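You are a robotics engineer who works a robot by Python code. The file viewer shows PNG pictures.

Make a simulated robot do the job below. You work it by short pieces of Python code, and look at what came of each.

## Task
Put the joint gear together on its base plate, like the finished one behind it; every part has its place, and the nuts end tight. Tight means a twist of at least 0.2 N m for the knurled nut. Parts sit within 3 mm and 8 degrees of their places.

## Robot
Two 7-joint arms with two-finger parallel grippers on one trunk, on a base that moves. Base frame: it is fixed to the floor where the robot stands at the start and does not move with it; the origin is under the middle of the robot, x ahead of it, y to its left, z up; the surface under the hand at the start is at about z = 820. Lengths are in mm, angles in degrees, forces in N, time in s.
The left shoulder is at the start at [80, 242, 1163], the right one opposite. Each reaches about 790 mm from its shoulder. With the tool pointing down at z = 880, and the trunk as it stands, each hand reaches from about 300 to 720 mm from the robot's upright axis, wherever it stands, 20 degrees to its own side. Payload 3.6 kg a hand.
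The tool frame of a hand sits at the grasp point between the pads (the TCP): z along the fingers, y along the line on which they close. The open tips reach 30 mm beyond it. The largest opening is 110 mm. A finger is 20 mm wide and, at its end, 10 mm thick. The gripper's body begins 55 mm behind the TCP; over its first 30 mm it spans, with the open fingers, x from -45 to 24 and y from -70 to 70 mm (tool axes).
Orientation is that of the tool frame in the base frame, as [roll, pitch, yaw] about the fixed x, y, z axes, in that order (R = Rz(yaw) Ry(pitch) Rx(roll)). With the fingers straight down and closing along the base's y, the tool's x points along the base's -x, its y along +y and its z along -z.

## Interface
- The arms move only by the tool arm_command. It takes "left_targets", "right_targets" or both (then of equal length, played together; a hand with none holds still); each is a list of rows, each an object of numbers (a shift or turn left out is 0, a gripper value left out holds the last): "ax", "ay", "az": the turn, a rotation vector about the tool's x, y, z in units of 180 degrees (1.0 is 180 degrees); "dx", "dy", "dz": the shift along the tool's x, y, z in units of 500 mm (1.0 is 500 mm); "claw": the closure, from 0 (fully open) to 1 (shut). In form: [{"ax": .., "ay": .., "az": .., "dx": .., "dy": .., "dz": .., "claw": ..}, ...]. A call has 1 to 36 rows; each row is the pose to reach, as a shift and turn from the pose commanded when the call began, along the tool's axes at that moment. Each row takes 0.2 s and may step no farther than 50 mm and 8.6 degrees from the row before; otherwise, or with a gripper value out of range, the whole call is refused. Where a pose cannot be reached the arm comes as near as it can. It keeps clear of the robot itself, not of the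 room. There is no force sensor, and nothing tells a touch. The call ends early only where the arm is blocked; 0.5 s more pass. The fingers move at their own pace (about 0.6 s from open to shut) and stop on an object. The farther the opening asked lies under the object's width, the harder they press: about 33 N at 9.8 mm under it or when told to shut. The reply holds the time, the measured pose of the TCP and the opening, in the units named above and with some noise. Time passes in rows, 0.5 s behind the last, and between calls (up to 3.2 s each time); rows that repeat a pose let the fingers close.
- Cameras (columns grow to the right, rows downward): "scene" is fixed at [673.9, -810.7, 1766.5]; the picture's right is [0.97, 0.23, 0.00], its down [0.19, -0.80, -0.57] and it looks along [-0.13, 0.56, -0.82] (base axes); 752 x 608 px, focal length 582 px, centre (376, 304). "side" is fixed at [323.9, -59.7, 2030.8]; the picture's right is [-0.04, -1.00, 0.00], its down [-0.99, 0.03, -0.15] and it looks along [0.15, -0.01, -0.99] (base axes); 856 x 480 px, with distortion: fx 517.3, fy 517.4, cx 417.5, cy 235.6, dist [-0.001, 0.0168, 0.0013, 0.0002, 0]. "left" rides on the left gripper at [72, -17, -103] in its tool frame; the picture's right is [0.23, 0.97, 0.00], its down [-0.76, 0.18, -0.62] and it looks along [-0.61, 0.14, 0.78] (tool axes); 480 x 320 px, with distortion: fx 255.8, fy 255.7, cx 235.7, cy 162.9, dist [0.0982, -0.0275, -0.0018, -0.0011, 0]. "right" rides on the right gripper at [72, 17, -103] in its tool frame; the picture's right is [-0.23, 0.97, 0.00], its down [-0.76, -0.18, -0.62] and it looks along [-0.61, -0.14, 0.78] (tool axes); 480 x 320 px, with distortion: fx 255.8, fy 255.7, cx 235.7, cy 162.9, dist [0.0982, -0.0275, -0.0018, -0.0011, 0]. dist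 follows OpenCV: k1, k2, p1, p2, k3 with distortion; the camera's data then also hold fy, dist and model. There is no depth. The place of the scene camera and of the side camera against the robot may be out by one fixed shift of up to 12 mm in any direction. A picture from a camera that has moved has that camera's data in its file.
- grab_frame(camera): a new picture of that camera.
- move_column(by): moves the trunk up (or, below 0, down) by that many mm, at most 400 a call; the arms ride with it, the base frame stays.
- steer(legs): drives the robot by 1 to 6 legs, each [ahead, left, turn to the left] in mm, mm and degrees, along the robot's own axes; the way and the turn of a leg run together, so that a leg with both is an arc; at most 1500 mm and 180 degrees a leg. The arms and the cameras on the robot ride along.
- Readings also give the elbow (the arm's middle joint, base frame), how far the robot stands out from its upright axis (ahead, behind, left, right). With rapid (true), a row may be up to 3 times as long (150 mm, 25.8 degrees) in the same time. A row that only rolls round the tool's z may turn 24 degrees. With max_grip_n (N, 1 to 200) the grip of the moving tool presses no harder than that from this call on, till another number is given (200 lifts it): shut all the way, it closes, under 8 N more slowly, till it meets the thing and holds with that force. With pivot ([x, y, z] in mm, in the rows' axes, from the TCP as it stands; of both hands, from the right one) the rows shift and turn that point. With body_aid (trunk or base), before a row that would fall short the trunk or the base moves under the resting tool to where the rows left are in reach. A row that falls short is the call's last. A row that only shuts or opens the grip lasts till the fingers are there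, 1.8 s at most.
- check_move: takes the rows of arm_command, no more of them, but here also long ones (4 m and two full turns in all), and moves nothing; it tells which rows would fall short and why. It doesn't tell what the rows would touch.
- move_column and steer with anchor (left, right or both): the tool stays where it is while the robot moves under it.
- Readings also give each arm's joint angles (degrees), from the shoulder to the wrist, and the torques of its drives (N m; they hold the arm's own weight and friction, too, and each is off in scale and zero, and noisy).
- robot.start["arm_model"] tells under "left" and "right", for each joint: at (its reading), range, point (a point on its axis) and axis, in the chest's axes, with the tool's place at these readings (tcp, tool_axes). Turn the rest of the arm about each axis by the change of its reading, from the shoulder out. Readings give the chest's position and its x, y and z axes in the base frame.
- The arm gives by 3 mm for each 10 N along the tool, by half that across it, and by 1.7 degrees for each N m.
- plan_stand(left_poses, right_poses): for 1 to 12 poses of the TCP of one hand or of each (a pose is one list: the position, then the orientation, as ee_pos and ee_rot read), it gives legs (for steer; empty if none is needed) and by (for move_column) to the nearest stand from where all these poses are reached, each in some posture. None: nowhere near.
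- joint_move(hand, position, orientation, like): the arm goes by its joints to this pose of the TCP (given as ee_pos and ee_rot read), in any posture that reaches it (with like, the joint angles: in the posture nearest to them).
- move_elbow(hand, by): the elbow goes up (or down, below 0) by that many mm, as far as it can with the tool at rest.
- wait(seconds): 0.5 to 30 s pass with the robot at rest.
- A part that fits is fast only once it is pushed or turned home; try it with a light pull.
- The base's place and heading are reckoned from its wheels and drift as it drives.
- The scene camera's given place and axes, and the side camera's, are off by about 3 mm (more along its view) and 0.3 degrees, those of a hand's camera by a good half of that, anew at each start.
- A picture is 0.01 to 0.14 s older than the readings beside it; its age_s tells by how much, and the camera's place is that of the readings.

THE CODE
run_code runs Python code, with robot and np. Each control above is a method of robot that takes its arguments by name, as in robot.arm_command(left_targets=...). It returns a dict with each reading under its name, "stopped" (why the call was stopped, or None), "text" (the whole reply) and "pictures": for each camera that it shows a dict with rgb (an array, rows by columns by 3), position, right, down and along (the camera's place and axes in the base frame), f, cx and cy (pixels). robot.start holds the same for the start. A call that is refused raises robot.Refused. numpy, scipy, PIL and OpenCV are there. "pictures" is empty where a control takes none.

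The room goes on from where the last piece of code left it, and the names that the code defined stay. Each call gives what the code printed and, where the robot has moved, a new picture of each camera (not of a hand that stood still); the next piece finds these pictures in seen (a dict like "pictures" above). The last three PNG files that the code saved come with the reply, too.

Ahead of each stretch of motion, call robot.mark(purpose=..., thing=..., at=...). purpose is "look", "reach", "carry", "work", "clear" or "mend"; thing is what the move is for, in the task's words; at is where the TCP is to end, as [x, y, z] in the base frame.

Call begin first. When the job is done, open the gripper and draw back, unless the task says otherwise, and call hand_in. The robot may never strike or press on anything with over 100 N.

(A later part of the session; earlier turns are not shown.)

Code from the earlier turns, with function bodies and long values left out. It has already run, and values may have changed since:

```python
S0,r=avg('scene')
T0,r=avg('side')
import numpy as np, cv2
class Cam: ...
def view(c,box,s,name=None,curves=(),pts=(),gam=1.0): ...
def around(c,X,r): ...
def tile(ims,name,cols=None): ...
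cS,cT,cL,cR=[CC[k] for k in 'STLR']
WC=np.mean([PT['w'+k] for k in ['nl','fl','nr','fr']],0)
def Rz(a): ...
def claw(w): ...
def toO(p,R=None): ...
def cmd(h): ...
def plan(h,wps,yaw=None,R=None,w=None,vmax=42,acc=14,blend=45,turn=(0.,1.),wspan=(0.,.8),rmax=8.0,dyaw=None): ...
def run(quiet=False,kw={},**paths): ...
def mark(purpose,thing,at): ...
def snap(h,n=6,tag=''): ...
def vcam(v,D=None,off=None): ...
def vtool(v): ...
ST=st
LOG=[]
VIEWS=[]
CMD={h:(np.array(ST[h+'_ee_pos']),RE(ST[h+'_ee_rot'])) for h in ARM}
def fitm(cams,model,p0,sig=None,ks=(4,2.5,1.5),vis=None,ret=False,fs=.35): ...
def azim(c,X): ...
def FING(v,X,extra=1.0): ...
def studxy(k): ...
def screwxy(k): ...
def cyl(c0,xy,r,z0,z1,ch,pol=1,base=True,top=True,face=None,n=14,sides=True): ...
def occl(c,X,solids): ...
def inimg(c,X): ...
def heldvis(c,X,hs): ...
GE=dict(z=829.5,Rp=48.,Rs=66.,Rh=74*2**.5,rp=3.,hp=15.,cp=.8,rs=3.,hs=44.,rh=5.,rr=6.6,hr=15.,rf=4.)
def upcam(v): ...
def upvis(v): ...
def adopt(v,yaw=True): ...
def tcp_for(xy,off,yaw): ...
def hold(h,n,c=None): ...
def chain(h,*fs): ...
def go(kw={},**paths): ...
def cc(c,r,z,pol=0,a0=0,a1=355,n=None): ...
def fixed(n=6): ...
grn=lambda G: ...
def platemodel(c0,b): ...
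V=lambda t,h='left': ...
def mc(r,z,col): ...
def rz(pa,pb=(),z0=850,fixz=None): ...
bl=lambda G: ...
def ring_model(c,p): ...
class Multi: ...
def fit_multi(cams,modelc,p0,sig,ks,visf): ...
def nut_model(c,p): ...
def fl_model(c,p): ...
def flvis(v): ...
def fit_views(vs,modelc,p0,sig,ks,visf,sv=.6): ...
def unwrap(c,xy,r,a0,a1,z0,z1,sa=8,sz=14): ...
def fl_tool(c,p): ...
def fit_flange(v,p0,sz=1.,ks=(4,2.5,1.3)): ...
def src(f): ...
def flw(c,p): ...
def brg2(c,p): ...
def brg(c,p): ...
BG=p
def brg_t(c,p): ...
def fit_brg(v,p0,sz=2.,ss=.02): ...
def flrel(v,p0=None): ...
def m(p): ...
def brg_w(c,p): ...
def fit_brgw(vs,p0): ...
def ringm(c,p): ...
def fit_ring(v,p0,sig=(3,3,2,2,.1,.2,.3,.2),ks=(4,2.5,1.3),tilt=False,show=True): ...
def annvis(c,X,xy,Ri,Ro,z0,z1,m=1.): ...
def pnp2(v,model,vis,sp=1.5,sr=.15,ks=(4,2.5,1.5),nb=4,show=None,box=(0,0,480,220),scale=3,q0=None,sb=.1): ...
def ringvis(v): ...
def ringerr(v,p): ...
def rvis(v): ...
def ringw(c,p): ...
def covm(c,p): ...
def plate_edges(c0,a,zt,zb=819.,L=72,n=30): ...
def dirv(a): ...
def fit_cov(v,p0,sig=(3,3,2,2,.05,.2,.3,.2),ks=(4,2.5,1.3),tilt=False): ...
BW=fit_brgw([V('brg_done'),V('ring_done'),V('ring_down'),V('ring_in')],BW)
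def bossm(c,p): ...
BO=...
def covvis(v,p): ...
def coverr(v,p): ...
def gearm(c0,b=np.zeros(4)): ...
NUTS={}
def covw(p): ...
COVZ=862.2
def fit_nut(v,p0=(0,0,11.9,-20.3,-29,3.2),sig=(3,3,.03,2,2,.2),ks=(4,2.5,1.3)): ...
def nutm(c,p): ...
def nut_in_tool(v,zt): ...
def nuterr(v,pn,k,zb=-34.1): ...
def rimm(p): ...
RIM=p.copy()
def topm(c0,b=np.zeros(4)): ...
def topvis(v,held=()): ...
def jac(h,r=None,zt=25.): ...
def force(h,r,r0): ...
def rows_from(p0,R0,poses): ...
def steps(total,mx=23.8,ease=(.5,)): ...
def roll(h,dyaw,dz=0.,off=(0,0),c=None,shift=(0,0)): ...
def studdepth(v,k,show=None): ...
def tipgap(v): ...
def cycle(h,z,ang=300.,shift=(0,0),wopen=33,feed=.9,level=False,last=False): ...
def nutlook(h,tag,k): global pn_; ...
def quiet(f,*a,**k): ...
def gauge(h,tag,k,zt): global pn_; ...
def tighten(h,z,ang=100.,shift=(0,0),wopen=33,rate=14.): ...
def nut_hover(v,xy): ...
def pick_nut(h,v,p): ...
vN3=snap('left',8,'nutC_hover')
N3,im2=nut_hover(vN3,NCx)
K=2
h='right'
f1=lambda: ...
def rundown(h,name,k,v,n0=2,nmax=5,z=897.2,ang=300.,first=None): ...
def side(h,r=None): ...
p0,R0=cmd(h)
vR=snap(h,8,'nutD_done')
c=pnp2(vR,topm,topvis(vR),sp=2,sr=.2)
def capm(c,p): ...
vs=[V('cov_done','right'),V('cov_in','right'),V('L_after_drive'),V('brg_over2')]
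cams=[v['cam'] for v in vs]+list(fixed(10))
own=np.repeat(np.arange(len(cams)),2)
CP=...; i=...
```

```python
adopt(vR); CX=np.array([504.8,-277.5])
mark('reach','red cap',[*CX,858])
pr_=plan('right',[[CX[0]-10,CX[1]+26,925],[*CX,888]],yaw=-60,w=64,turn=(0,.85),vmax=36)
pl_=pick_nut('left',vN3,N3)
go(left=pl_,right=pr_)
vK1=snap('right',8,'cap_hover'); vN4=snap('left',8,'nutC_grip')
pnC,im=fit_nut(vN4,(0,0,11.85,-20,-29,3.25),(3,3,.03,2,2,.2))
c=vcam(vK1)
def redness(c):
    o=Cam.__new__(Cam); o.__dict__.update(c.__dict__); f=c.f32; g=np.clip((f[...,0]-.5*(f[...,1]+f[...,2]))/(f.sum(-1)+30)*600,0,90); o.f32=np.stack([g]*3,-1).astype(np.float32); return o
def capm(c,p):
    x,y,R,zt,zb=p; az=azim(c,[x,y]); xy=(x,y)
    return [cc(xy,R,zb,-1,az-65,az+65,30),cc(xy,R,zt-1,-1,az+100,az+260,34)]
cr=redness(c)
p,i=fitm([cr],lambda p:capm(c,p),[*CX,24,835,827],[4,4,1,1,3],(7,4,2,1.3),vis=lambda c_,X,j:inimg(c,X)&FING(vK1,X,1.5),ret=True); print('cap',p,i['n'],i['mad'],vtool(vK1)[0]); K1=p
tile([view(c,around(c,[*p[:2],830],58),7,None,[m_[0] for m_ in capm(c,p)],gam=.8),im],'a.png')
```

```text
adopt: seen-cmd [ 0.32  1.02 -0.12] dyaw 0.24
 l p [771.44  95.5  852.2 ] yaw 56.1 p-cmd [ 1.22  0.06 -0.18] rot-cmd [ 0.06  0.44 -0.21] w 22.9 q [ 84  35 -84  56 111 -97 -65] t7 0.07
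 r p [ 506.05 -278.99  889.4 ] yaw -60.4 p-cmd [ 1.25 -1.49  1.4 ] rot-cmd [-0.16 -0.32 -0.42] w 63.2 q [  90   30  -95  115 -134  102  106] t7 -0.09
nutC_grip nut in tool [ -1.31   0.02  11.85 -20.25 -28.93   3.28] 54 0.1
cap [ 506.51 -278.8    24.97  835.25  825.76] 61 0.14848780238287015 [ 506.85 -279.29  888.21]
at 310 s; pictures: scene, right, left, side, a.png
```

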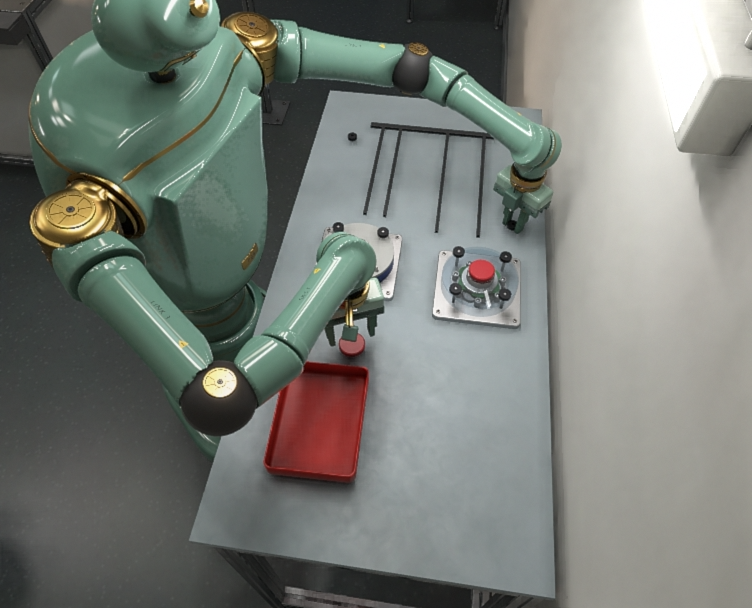

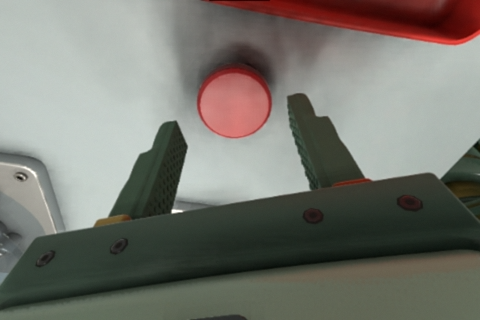

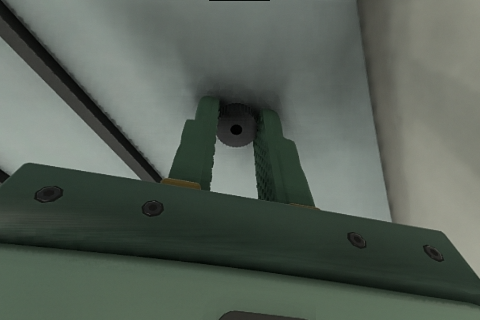

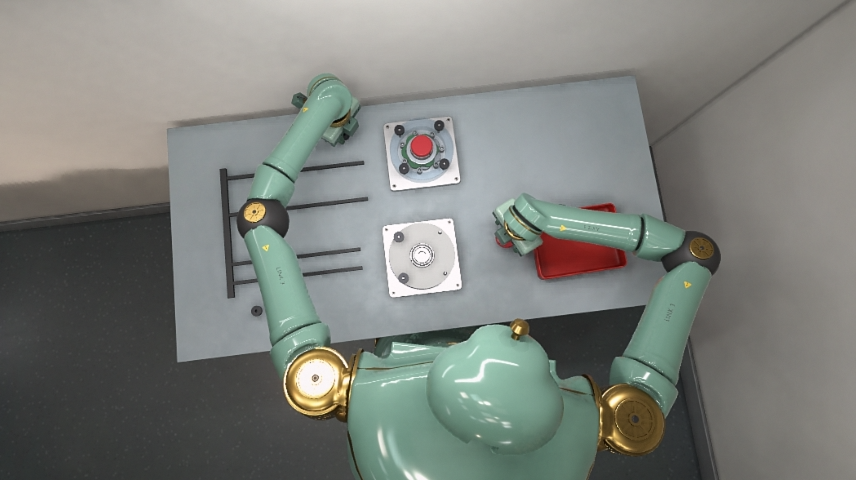

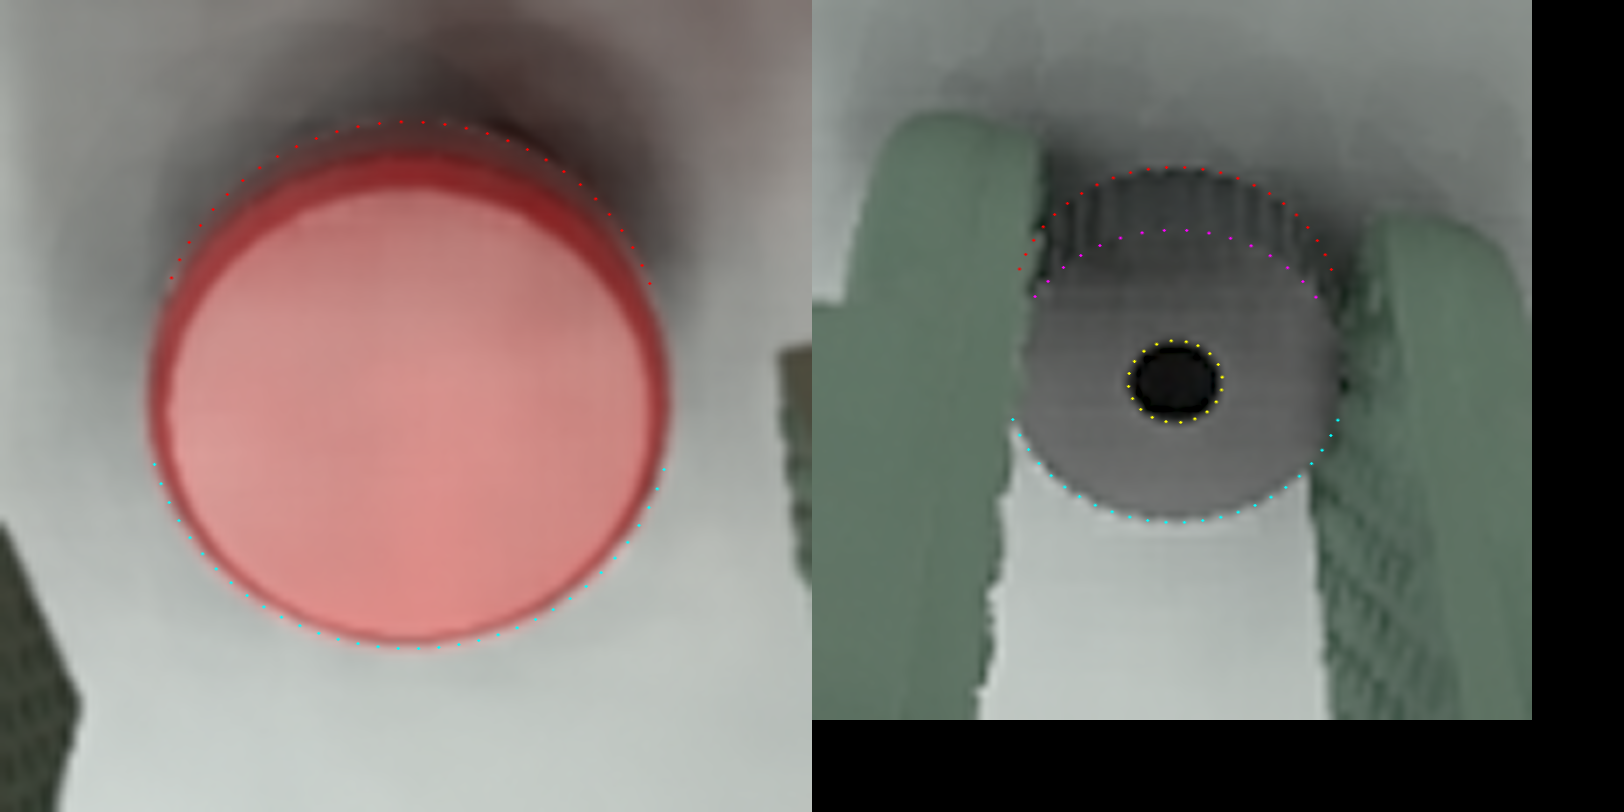

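```python
def capm(c,p):
    x,y,R,zt,zb,ch=p[:6]; az=azim(c,[x,y]); xy=(x,y); d=np.hypot(*(c.p[:2]-xy)); steep=(d+R)/(c.p[2]-zt)<1
    return [cc(xy,R,zb,-1,az-65,az+65,30),cc(xy,R,zt-ch,-1,az+100,az+260,34) if steep else cc(xy,R-ch*.5,zt-ch*.5,-1,az+100,az+260,34)]
vs=[V('cov_done','right'),V('L_after_drive'),V('brg_done'),V('brg_over2')]; base=[v['cam'] for v in vs]+[vcam(vK1),Cam(S0,cS.p,cS.R),Cam(T0,cT.p,cT.R)]
cams=[redness(c) for c in base]+[base[4]]; own=np.r_[np.repeat(np.arange(7),2),7]
def M(p):
    out=[]
    for i,c in enumerate(base): d=np.r_[p[6+3*i:9+3*i]]; out+=[(X-d,Xn-d,pol) for X,Xn,pol in capm(c,p)]
    d=p[18:21]; az=azim(base[4],p[:2]); X,Xn,pol=cc(p[:2],p[2]-p[5],p[3],-1,az-120,az+120,50); return out+[(X-d,Xn-d,pol)]
p,i=fitm(cams,M,np.r_[506,-278.5,24.7,835,826,2,np.zeros(21)],np.r_[3,3,2,3,3,.5,[.7]*15,[1]*6],(4,2.5,1.3),vis=lambda c,X,j:(cams[own[j]] is c)*(inimg(c,X) if c.rgb.shape[0]==320 else np.ones(len(X),bool)),ret=True); print('cap',p[:6],p[6:].reshape(-1,3).round(1).tolist(),i['n'],i['mad']); CP=p
Ms=M(p); tile([view(c,around(c,[*p[:2],828],r),s,None,[Ms[j][0] for j in range(15) if own[j]==k or (k==4 and j==14)],gam=.7) for k,(c,r,s) in enumerate(zip(base,(45,45,45,45,45,22,22),(4,4,4,4,4,8,8)))],'a.png',4)
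# the cap on the finished gear
cams=[redness(c) for c in base[5:]]; own=np.repeat([0,1],2)
pm,i=fitm(cams,lambda q:sum([capm(c,[q[0],q[1],p[2],q[2],q[2]-(p[3]-p[4]),p[5]]) for c in cams],[]),[718.3,-88.2,881],[3,3,4],(2.5,1.3),vis=lambda c,X,j:np.full(len(X),cams[own[j]] is c),ret=True); print('model cap',pm,i['mad'])
pm2,i=fitm(cams,lambda q:sum([capm(c,[q[0],q[1],p[2],q[2],q[2]-(p[3]-p[4]),p[5]]) for c in cams],[]),[506,-278.5,835],[3,3,4],(2.5,1.3),vis=lambda c,X,j:np.full(len(X),cams[own[j]] is c),ret=True); print('loose cap, same cameras',pm2,i['mad'])
```

```text
cap [ 505.1  -278.3    24.92  837.65  825.15    2.31] [[1.3, 0.3, -0.2], [-0.4, 0.1, -0.3], [-0.2, 0.1, -0.3], [0.0, 0.3, -0.3], [-1.4, 0.4, 1.3], [0.6, -1.5, -0.6], [0.6, -1.0, -0.0]] 365 0.15299825278748724
model cap [716.86 -87.17 885.81] 0.23558433193018477
loose cap, same cameras [ 504.49 -276.93  838.53] 0.1502861181672901
at 310 s; pictures: a.png
```

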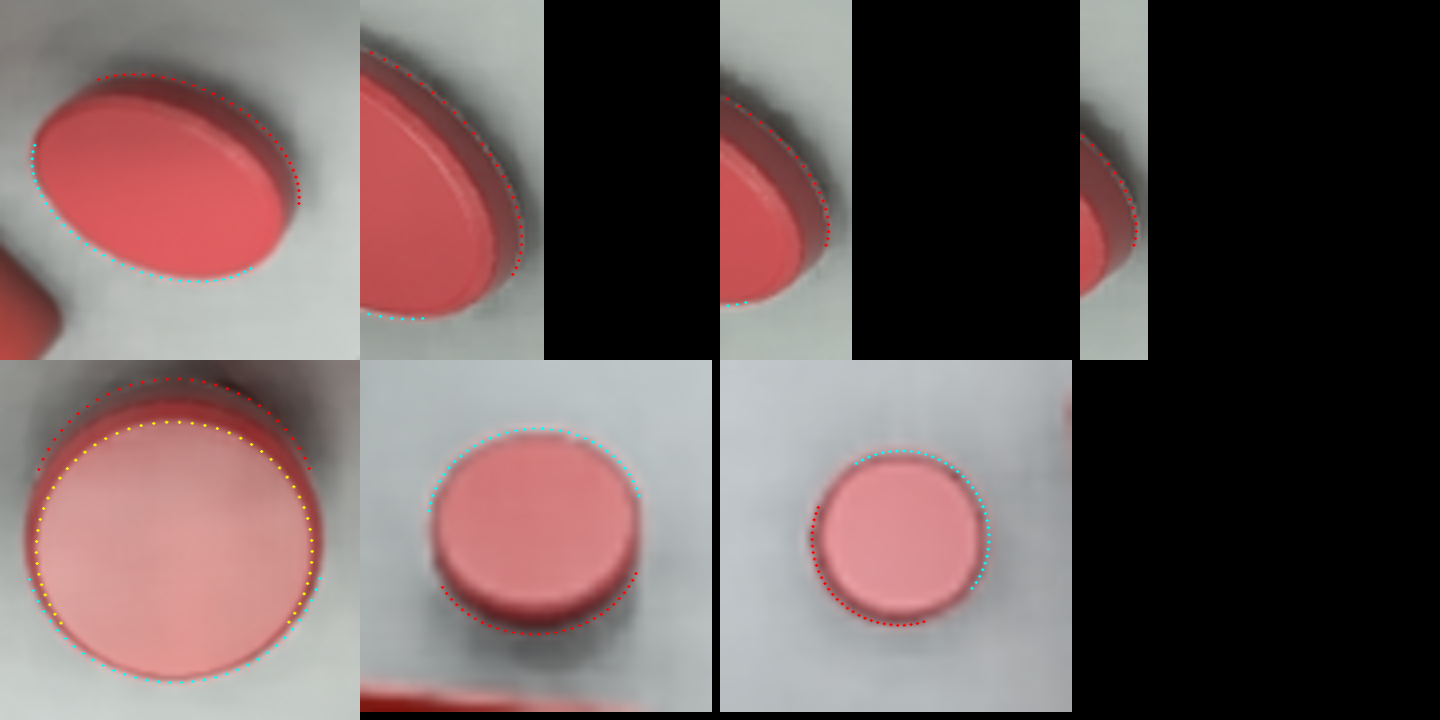

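```python
pt,Rt=vtool(vK1); CMD['right']=toO(pt,cmd('right')[1]); t=np.array([506.5,-278.7])
ps=chain('right',lambda:plan('right',[[*t,870],[*t,856.2]],w=58,wspan=(0,.6),vmax=13,acc=5,blend=6),lambda:hold('right',1),lambda:hold('right',1,claw(34)))
go(right=ps)
vK2=snap('right',8,'cap_grip')
def cap_t(c,p):
    x,y,zt,r,R,hh=p; az=azim(c,[x,y]); xy=(x,y)
    return [cc(xy,r,zt,-1,az-110,az+110,50),cc(xy,R,zt-2,0,az+115,az+245,30),cc(xy,R,zt-hh,0,az-50,az+50,24)]
def fit_cap(v,p0,sig=(3,3,2,.5,.5,1)):
    cu=upcam(v); bv=upvis(v)
    p,i=fitm([cu],lambda p:cap_t(cu,p),list(p0),list(sig),(4,2.5,1.3),vis=lambda c,X,j:inimg(c,X)&bv(c,X,j,1.),ret=True)
    print(v['tag'],'cap in tool',p,i['n'],round(i['mad'],2)); return p,view(cu,around(cu,[p[0],p[1],p[2]-3],72),6,None,[m[0] for m in cap_t(cu,p)],gam=.8)
pk,im=fit_cap(vK2,[0,0,-20.3,22.6,24.6,10.5]); tile([im],'a.png')
```

```text
r p [ 505.15 -278.29  857.4 ] yaw -60.1 p-cmd [-1.35  0.41  1.2 ] rot-cmd [-0.22 -0.01 -0.12] w 48.4 q [  86   29  -97  113 -137   99  107] t7 -0.08
cap_grip cap in tool [  0.64   0.02 -20.2   22.41  24.81  11.03] 87 0.16
at 312 s; pictures: scene, right, side, a.png
```

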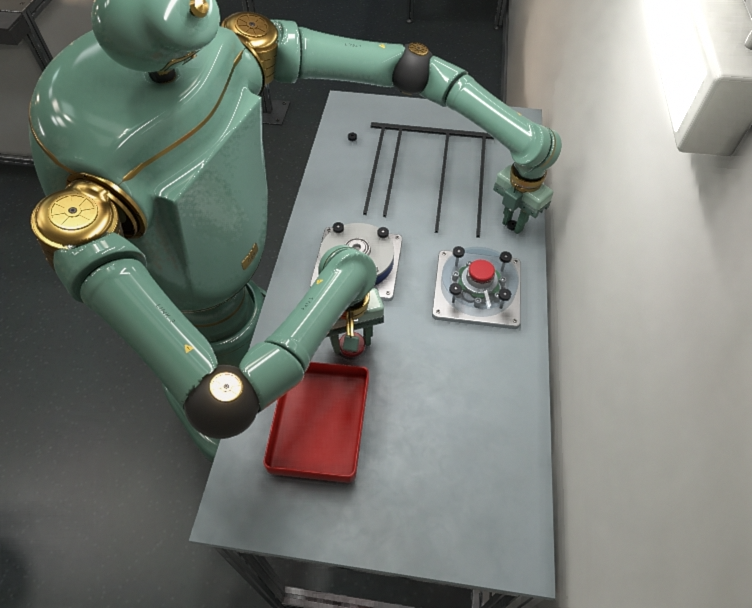

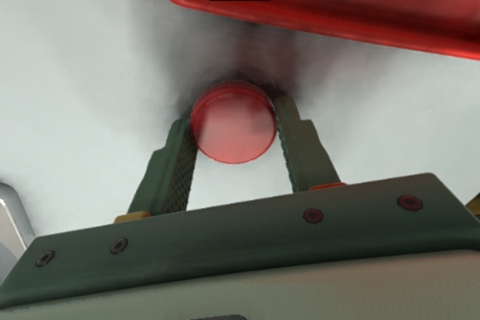

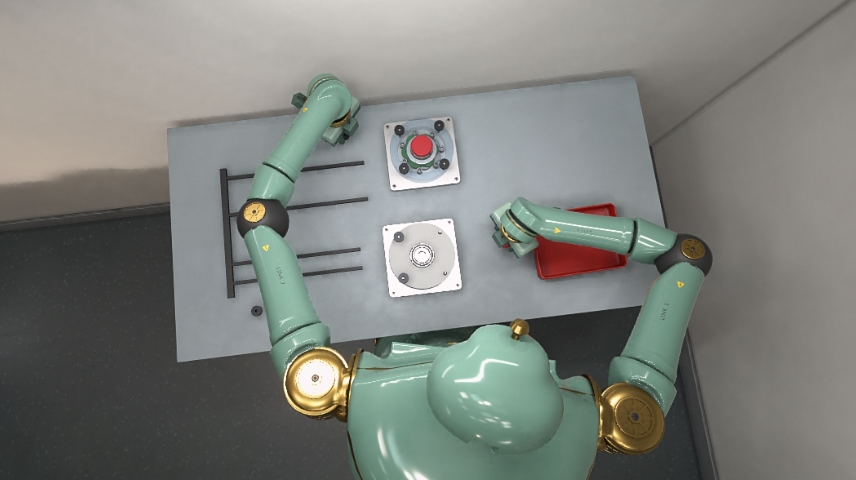

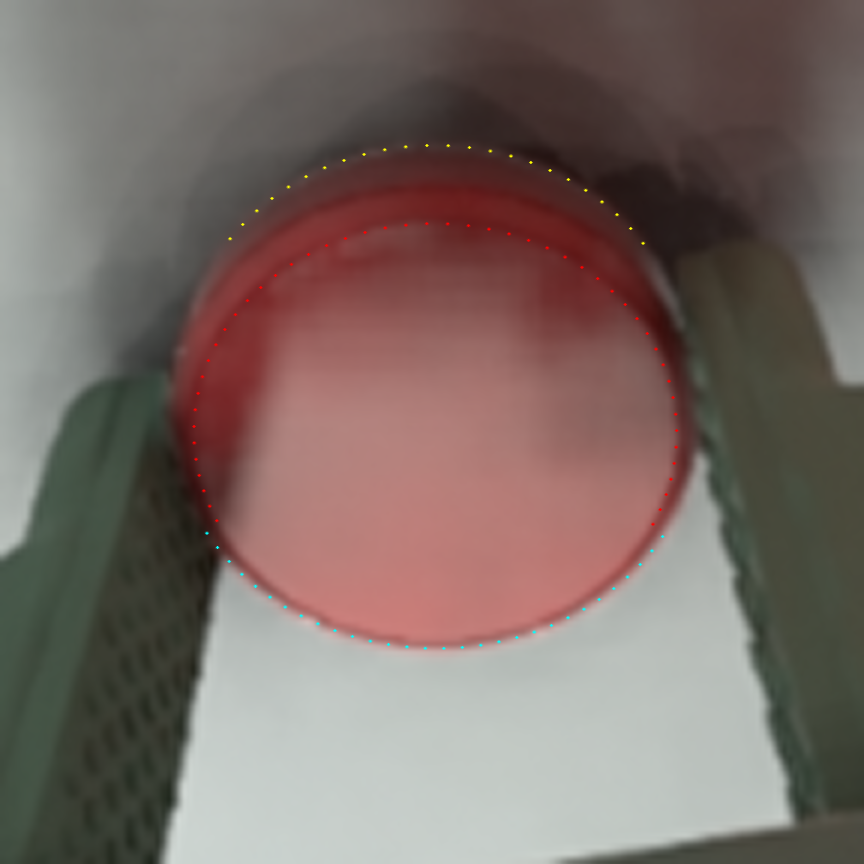

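```python
SO=np.array([-.53,.25]); CAPON=False
def topm(c0,b=np.zeros(4)):
    M=plate_edges(c0,83.42+b[0],829.6,n=70)
    for k in range(4): M+=[cc(screwxy(k),GE['rh']+b[1],830,1,0,345,24)]
    xy=BW[:2]
    if not CAPON: M+=[cc(xy,BG[3]*BW[3]+b[2],BW[2],-1,0,355,60),cc(xy,BG[4]*BW[3]-b[2],BW[2],1,0,355,60)]+bossm(c0,BO)
    for k in range(4):
        if k not in NUTS: M+=cyl(c0,studxy(k)+SO,GE['rs']+b[3],COVZ+3,875.7,.95,1,base=False,top=False,n=12)
        else: M+=nutm(c0,[*(studxy(k)+SO),11.76+b[3],876.9,868.1,3.4])[:2]
    return M+rimm(RIM)
def topvis(v,held=()):
    pt,Rt=vtool(v); hs=[((pt+Rt@[hx,hy,0])[:2],r,pt[2]-zb,pt[2]-zt) for hx,hy,r,zt,zb in held]
    sol=[(BW[:2],26.3,860,871.2)]+[(studxy(k)+SO,12,COVZ,z) for k,z in NUTS.items()]+[(studxy(k),3,COVZ,875.7) for k in range(4)]+([(BO[:2],24.7,873,884.5)] if CAPON else [])
    return lambda c,X,c0,Xr:(annvis(c,X,WC[:2],-5,75.2,830,861,1.)|(X[:,2]>861))&occl(c,X,sol)&heldvis(c0,Xr,hs)
h='right'; yk=-60.; ck=(.9,0.); tk=tcp_for(BO,ck,yk); p0,R0=cmd(h)
mark('carry','red cap',[*tk,904])
go(right=plan(h,[[p0[0]-1,p0[1]+6,925],[tk[0]+4,tk[1]-22,931],[*tk,926],[*tk,917]],vmax=32,acc=11,blend=30))
HK=[(.9,0,25,19,31.5),(.9,0,9,31,38)]
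vR=snap(h,8,'cap_over'); c=pnp2(vR,topm,topvis(vR,HK),sp=2,sr=.2,show='a.png'); print('seen-cmd',vR['tool'][0]-cmd(h)[0])
def caperr(v):
    pt,Rt=v['tool']; b=pt+Rt@np.diag([1.,-1,-1])@[ck[0],ck[1],-37.8]; print('stem end - bore mouth',(b-BO[:3]).round(2)); return b[:2]-BO[:2]
e=caperr(vR); pk2,im=fit_cap(vR,pk,(3,3,.5,.2,.2,1))
```

```text
r p [461.47 -76.3  917.6 ] yaw -60.1 p-cmd [-3.37  2.2   0.6 ] rot-cmd [-0.27  0.07 -0.12] w 48.4 q [  90   -6  -92   98 -135  110  121] t7 -0.08
pnp cap_over dcam [-1.89  2.22 -0.76  0.09 -0.22  0.11] b [ 0.14 -0.03  0.04  0.1 ] n 239 mad 0.24 sd [0.37 0.31 0.21 0.11 0.09 0.08] TCP [461.86 -75.84 917.34] yaw -60.02 tilt [ 0.12 -0.24]
a.png origin 0 0 scale 3
seen-cmd [-2.98  2.66  0.34]
stem end - bore mouth [-2.9   2.5   5.84]
cap_over cap in tool [  0.91   0.04 -19.99  22.54  24.87  11.18] 74 0.18
at 315 s; pictures: scene, right, side, a.png
```

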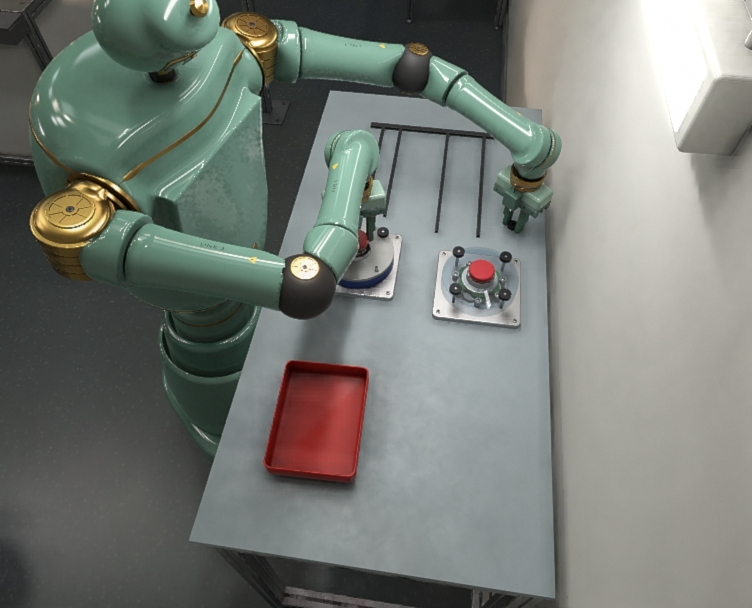

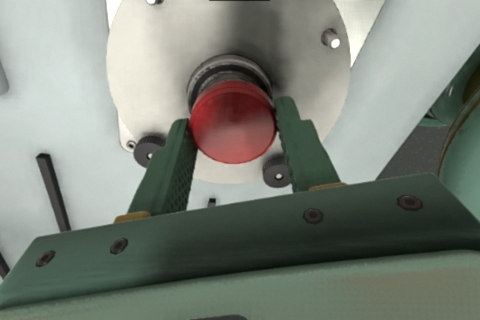

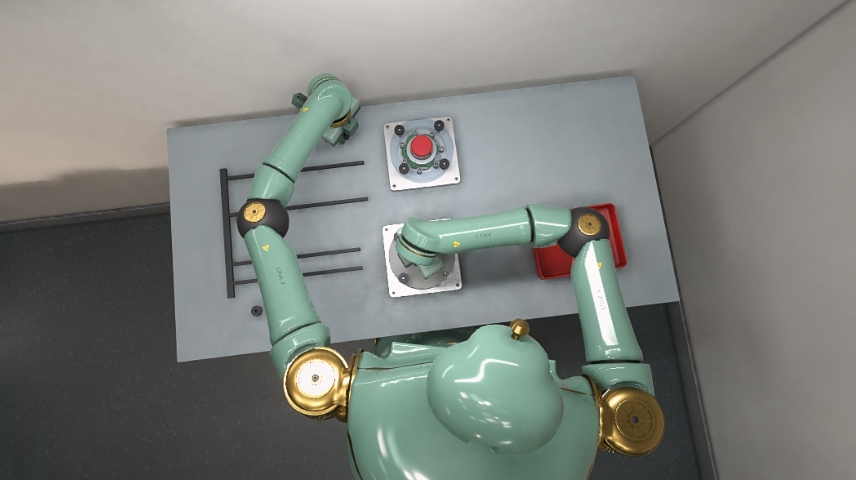

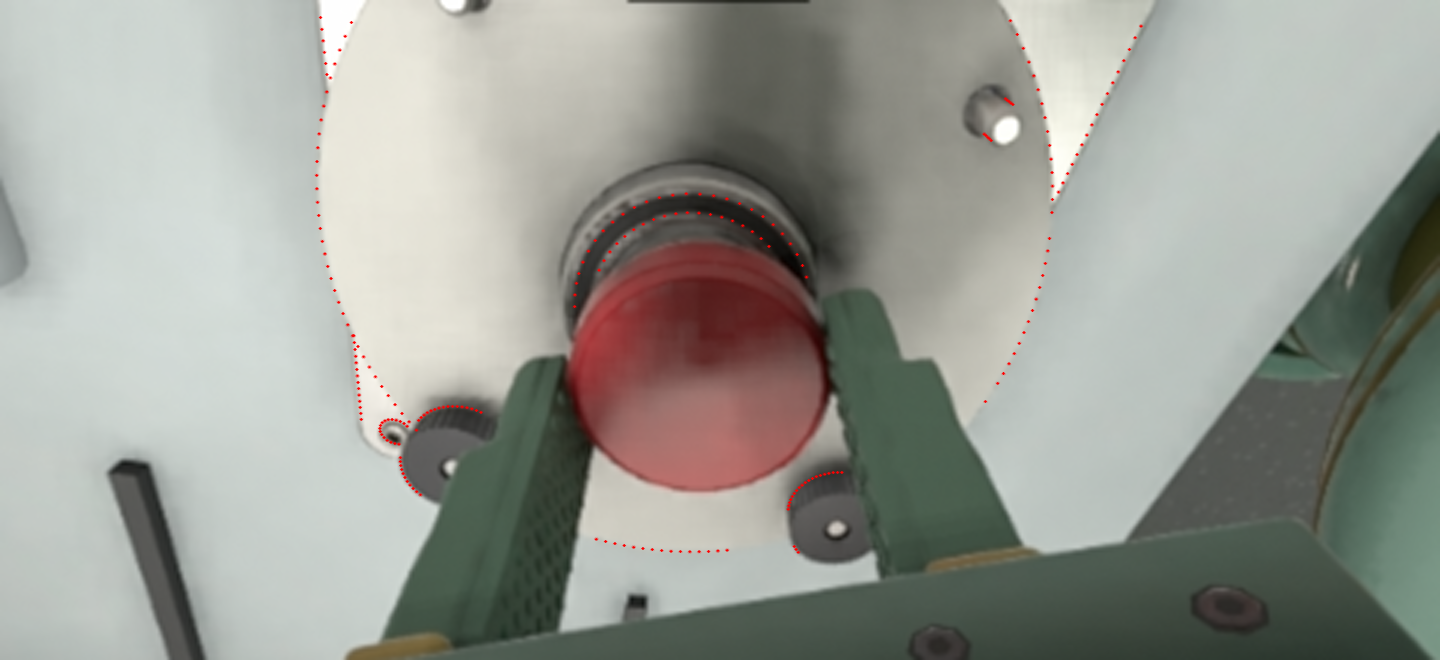

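```python
adopt(vR); p0,R0=cmd(h); t=p0[:2]-e*.85
go(right=plan(h,[[*t,913.7]],vmax=3,acc=2))
vR=snap(h,8,'cap_over2'); c=pnp2(vR,topm,topvis(vR,HK),sp=2,sr=.2); print('seen-cmd',vR['tool'][0]-cmd(h)[0]); e=caperr(vR); base_r=ST['right_joint torques']; print(base_r)
```

```text
adopt: seen-cmd [-2.98  2.66  0.34] dyaw -0.02
 r p [466.38 -79.68 914.5 ] yaw -60.2 p-cmd [ 2.06 -1.71  0.8 ] rot-cmd [-0.27  0.07 -0.2 ] w 48.4 q [  90   -6  -93   98 -135  109  121] t7 -0.13
pnp cap_over2 dcam [-0.53  1.58 -0.58 -0.01  0.08  0.24] b [ 0.17 -0.02 -0.06  0.17] n 203 mad 0.23 sd [0.39 0.34 0.22 0.11 0.1  0.08] TCP [465.73 -78.82 914.11] yaw -59.94 tilt [-0.09 -0.3 ]
seen-cmd [ 1.41 -0.85  0.41]
stem end - bore mouth [ 0.84 -0.52  2.62]
[14.29, -2.23, 6.76, 1.17, -0.02, -0.07, -0.13]
at 316 s; pictures: scene, right, side
```

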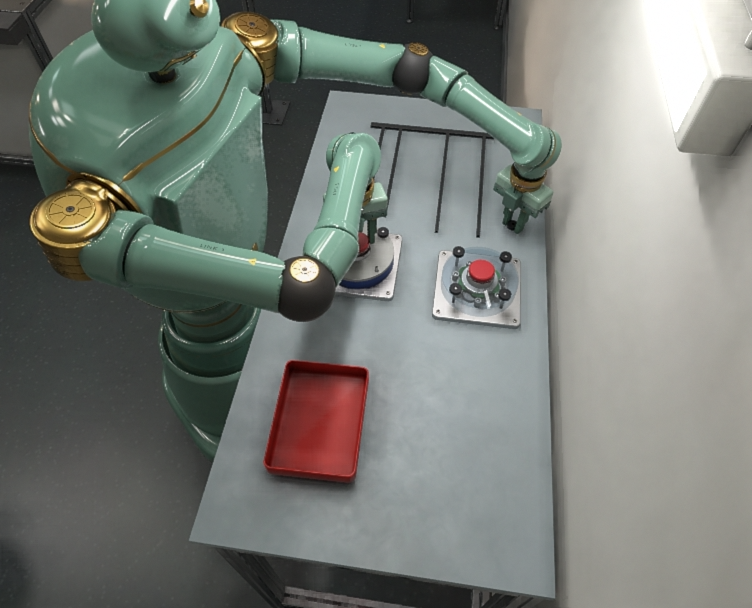

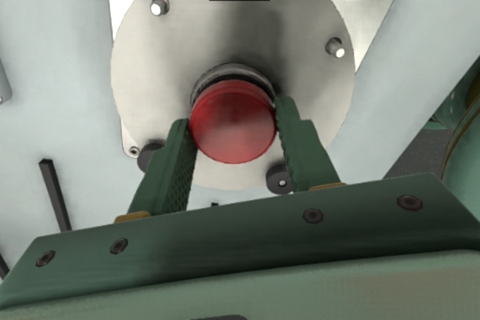

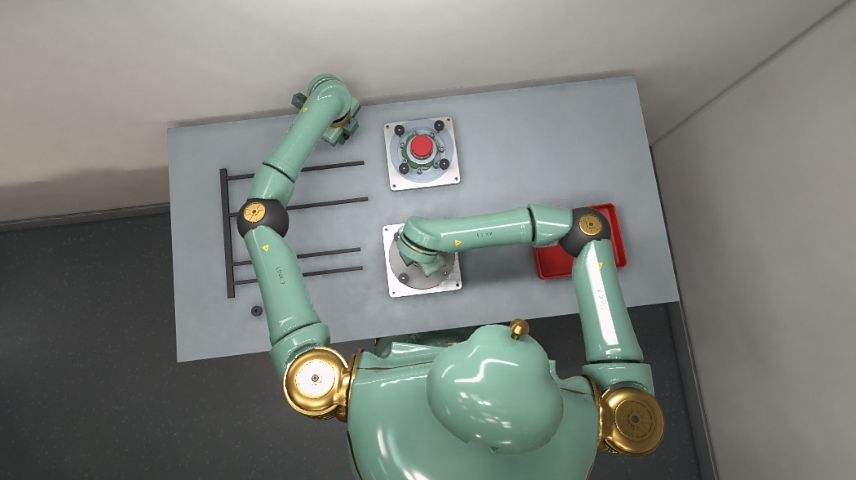

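```python
adopt(vR); p0,R0=cmd(h); t=p0[:2]-e*.6
go(right=[(np.array([*t,z]),R0,None) for z in (913.4,912.2,910.6,909,907.3)])
vR=snap(h,8,'cap_in'); c=pnp2(vR,topm,topvis(vR,HK),sp=2,sr=.2); print('seen-cmd',vR['tool'][0]-cmd(h)[0]); e=caperr(vR); pk2,im=fit_cap(vR,pk2,(3,3,1,.1,.1,1)); print(force(h,ST,base_r),side(h))
```

```text
adopt: seen-cmd [ 1.41 -0.85  0.41] dyaw 0.08
 r p [465.48 -79.78 908.4 ] yaw -60.2 p-cmd [ 0.25 -1.28  1.1 ] rot-cmd [-0.27  0.07 -0.28] w 48.4 q [  89   -6  -93   98 -135  109  121] t7 -0.17
pnp cap_in dcam [-1.54  0.31 -0.4   0.08 -0.    0.33] b [ 0.13 -0.05 -0.01  0.18] n 183 mad 0.24 sd [0.39 0.36 0.23 0.12 0.1  0.08] TCP [465.34 -78.72 907.24] yaw -59.90 tilt [-0.16 -0.2 ]
seen-cmd [ 0.11 -0.21 -0.06]
stem end - bore mouth [ 0.39 -0.35 -4.26]
cap_in cap in tool [  1.66   0.01 -19.22  22.49  24.95  12.81] 73 0.19
[ 0.54 -0.8   1.83 -0.04] [ 0.09 -0.36 -0.08]
at 317 s; pictures: scene, right, side
```

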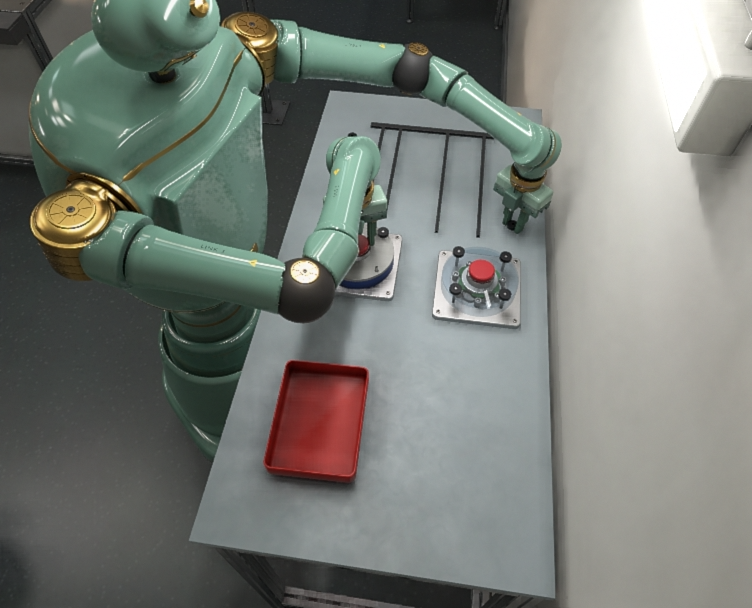

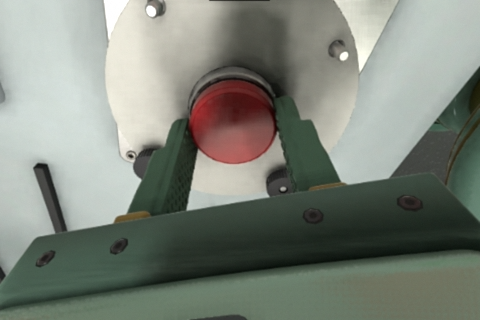

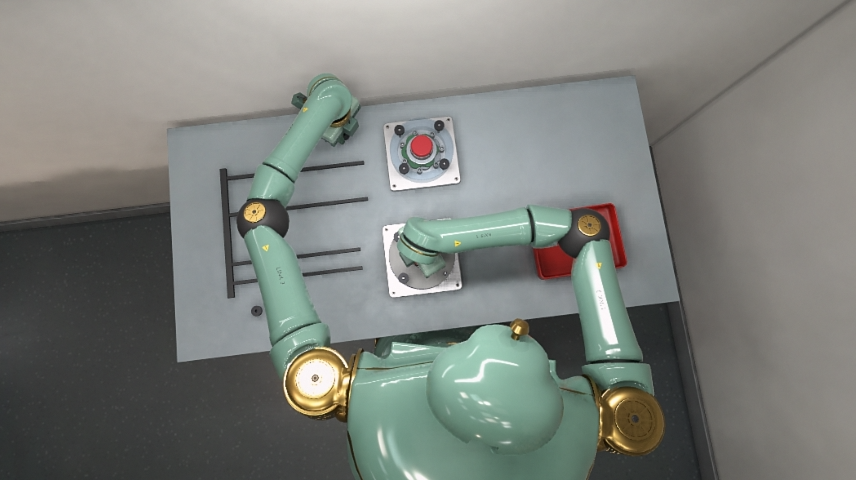

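```python
p0,R0=cmd(h); mark('work','red cap',[p0[0],p0[1],904])
go(right=[(np.array([*p0[:2],z]),R0,None) for z in (905.6,903.8,902,900.2,898.5)])
vR=snap(h,8,'cap_press'); c=pnp2(vR,topm,topvis(vR,HK),sp=2,sr=.2); print('seen-cmd',vR['tool'][0]-cmd(h)[0]); e=caperr(vR); pk3,im=fit_cap(vR,pk,(3,3,1,.1,.1,1)); print(force(h,ST,base_r),side(h))
tile([view(V(t_,'right')['cam'],(175,55,295,175),5,None,[],gam=.8) for t_ in ('cap_in','cap_press')],'a.png')
```

```text
r p [465.08 -79.49 905.5 ] yaw -60.1 p-cmd [-0.15 -0.98  7.  ] rot-cmd [-0.22 -0.01 -0.18] w 48.4 q [  89   -6  -94   98 -135  108  121] t7 -0.12
pnp cap_press dcam [-0.99  1.97  0.09  0.01  0.14  0.23] b [ 0.13 -0.01  0.    0.17] n 175 mad 0.23 sd [0.4  0.37 0.24 0.13 0.11 0.09] TCP [465.13 -78.86 905.23] yaw -59.90 tilt [-0.15 -0.2 ]
seen-cmd [-0.11 -0.35  6.73]
stem end - bore mouth [ 0.19 -0.48 -6.27]
cap_press cap in tool [  2.47  -0.19 -18.3   22.33  24.97  13.54] 74 0.18
[-1.26  0.16 15.59  0.02] [-1.65  0.23 -0.03]
at 318 s; pictures: scene, side, a.png
```

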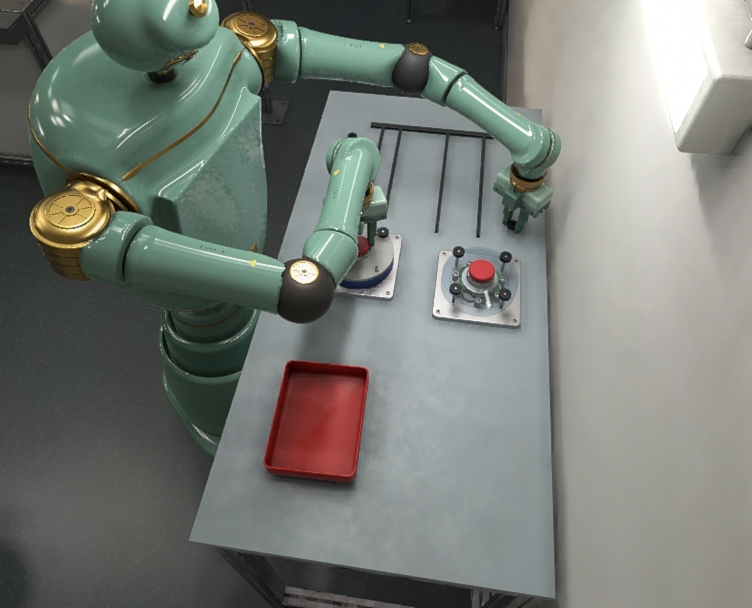

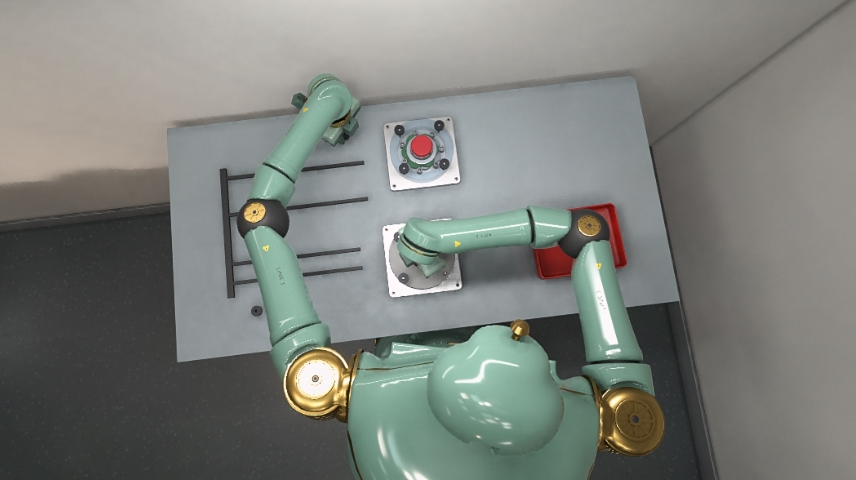

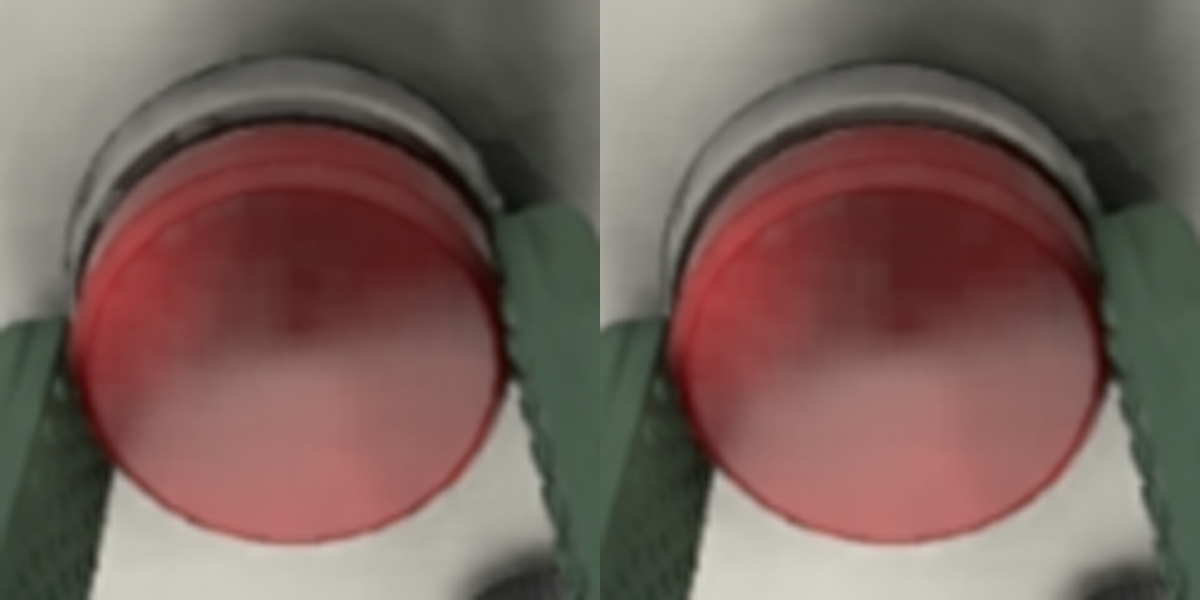

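```python
p0,R0=cmd(h)
go(right=[(np.array([*p0[:2],z]),R0,None) for z in (897,895.5,894.5)])
vR=snap(h,8,'cap_press2'); c=pnp2(vR,topm,topvis(vR,HK),sp=2,sr=.2); print('seen-cmd',vR['tool'][0]-cmd(h)[0]); e=caperr(vR); print(force(h,ST,base_r),side(h))
tile([view(V(t_,'right')['cam'],(175,55,295,175),5,None,[],gam=.8) for t_ in ('cap_press','cap_press2')],'a.png')
```

```text
r p [465.08 -79.39 905.5 ] yaw -60.2 p-cmd [-0.15 -0.88 11.  ] rot-cmd [-0.22 -0.01 -0.28] w 48.4 q [  89   -6  -94   98 -135  108  121] t7 -0.06
pnp cap_press2 dcam [-1.03  1.95  0.06  0.03  0.08  0.24] b [ 0.14 -0.01  0.    0.18] n 173 mad 0.24 sd [0.39 0.38 0.23 0.13 0.11 0.09] TCP [465.11 -78.81 905.26] yaw -59.91 tilt [-0.09 -0.22]
seen-cmd [-0.13 -0.3  10.76]
stem end - bore mouth [ 0.21 -0.45 -6.24]
[-0.78 -4.66 26.36  0.08] [-1.59 -3.7   0.03]
at 319 s; pictures: scene, side, a.png
```

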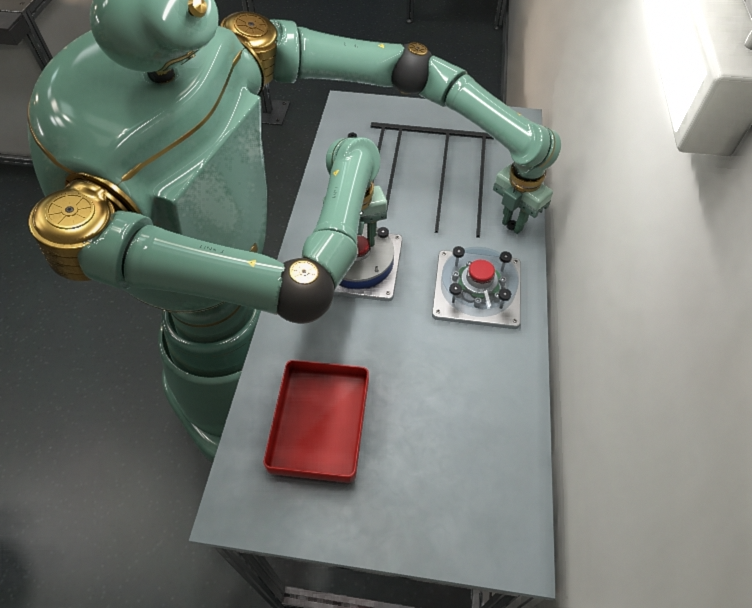

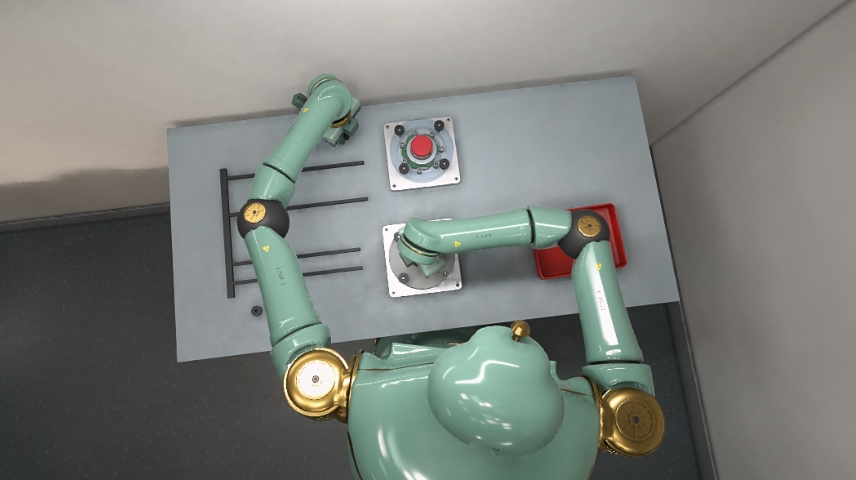

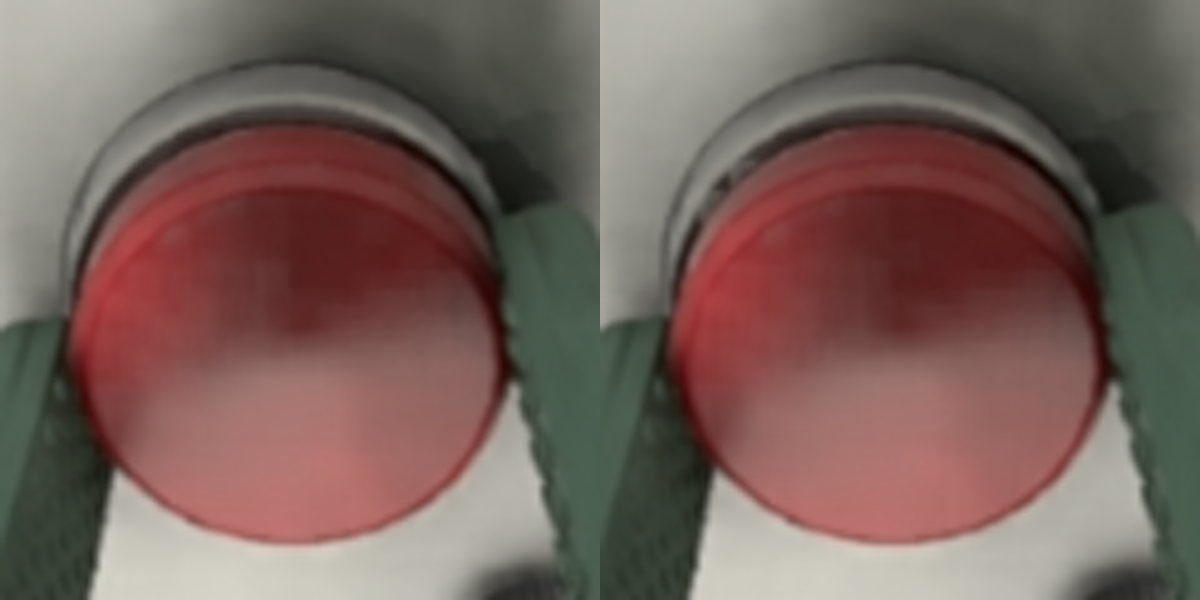

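```python
p0,R0=cmd(h)
go(right=[(np.array([*p0[:2],z]),R0,None) for z in (898.5,902.5,905.5,907.2,908.3)])
vR=snap(h,8,'cap_pull'); c=pnp2(vR,topm,topvis(vR,HK),sp=2,sr=.2); print('seen-cmd',vR['tool'][0]-cmd(h)[0]); e=caperr(vR); print(force(h,ST,base_r),side(h))
tile([view(V(t_,'right')['cam'],(175,55,295,175),4,None,[],gam=.8) for t_ in ('cap_in','cap_press2','cap_pull')],'a.png')
```

```text
r p [466.18 -79.68 907.9 ] yaw -60.2 p-cmd [ 0.95 -1.17 -0.4 ] rot-cmd [-0.27  0.07 -0.28] w 48.4 q [  89   -6  -93   98 -135  109  121] t7 -0.14
pnp cap_pull dcam [ 0.02  2.29 -1.15  0.08  0.04  0.16] b [ 0.12 -0.   -0.01  0.17] n 180 mad 0.22 sd [0.39 0.36 0.23 0.12 0.1  0.09] TCP [465.32 -78.94 907.98] yaw -59.91 tilt [-0.11 -0.2 ]
seen-cmd [ 0.09 -0.43 -0.32]
stem end - bore mouth [ 0.41 -0.57 -3.52]
[ 0.29  0.25 -0.95 -0.  ] [ 0.05  0.5  -0.05]
at 320 s; pictures: scene, side, a.png
```

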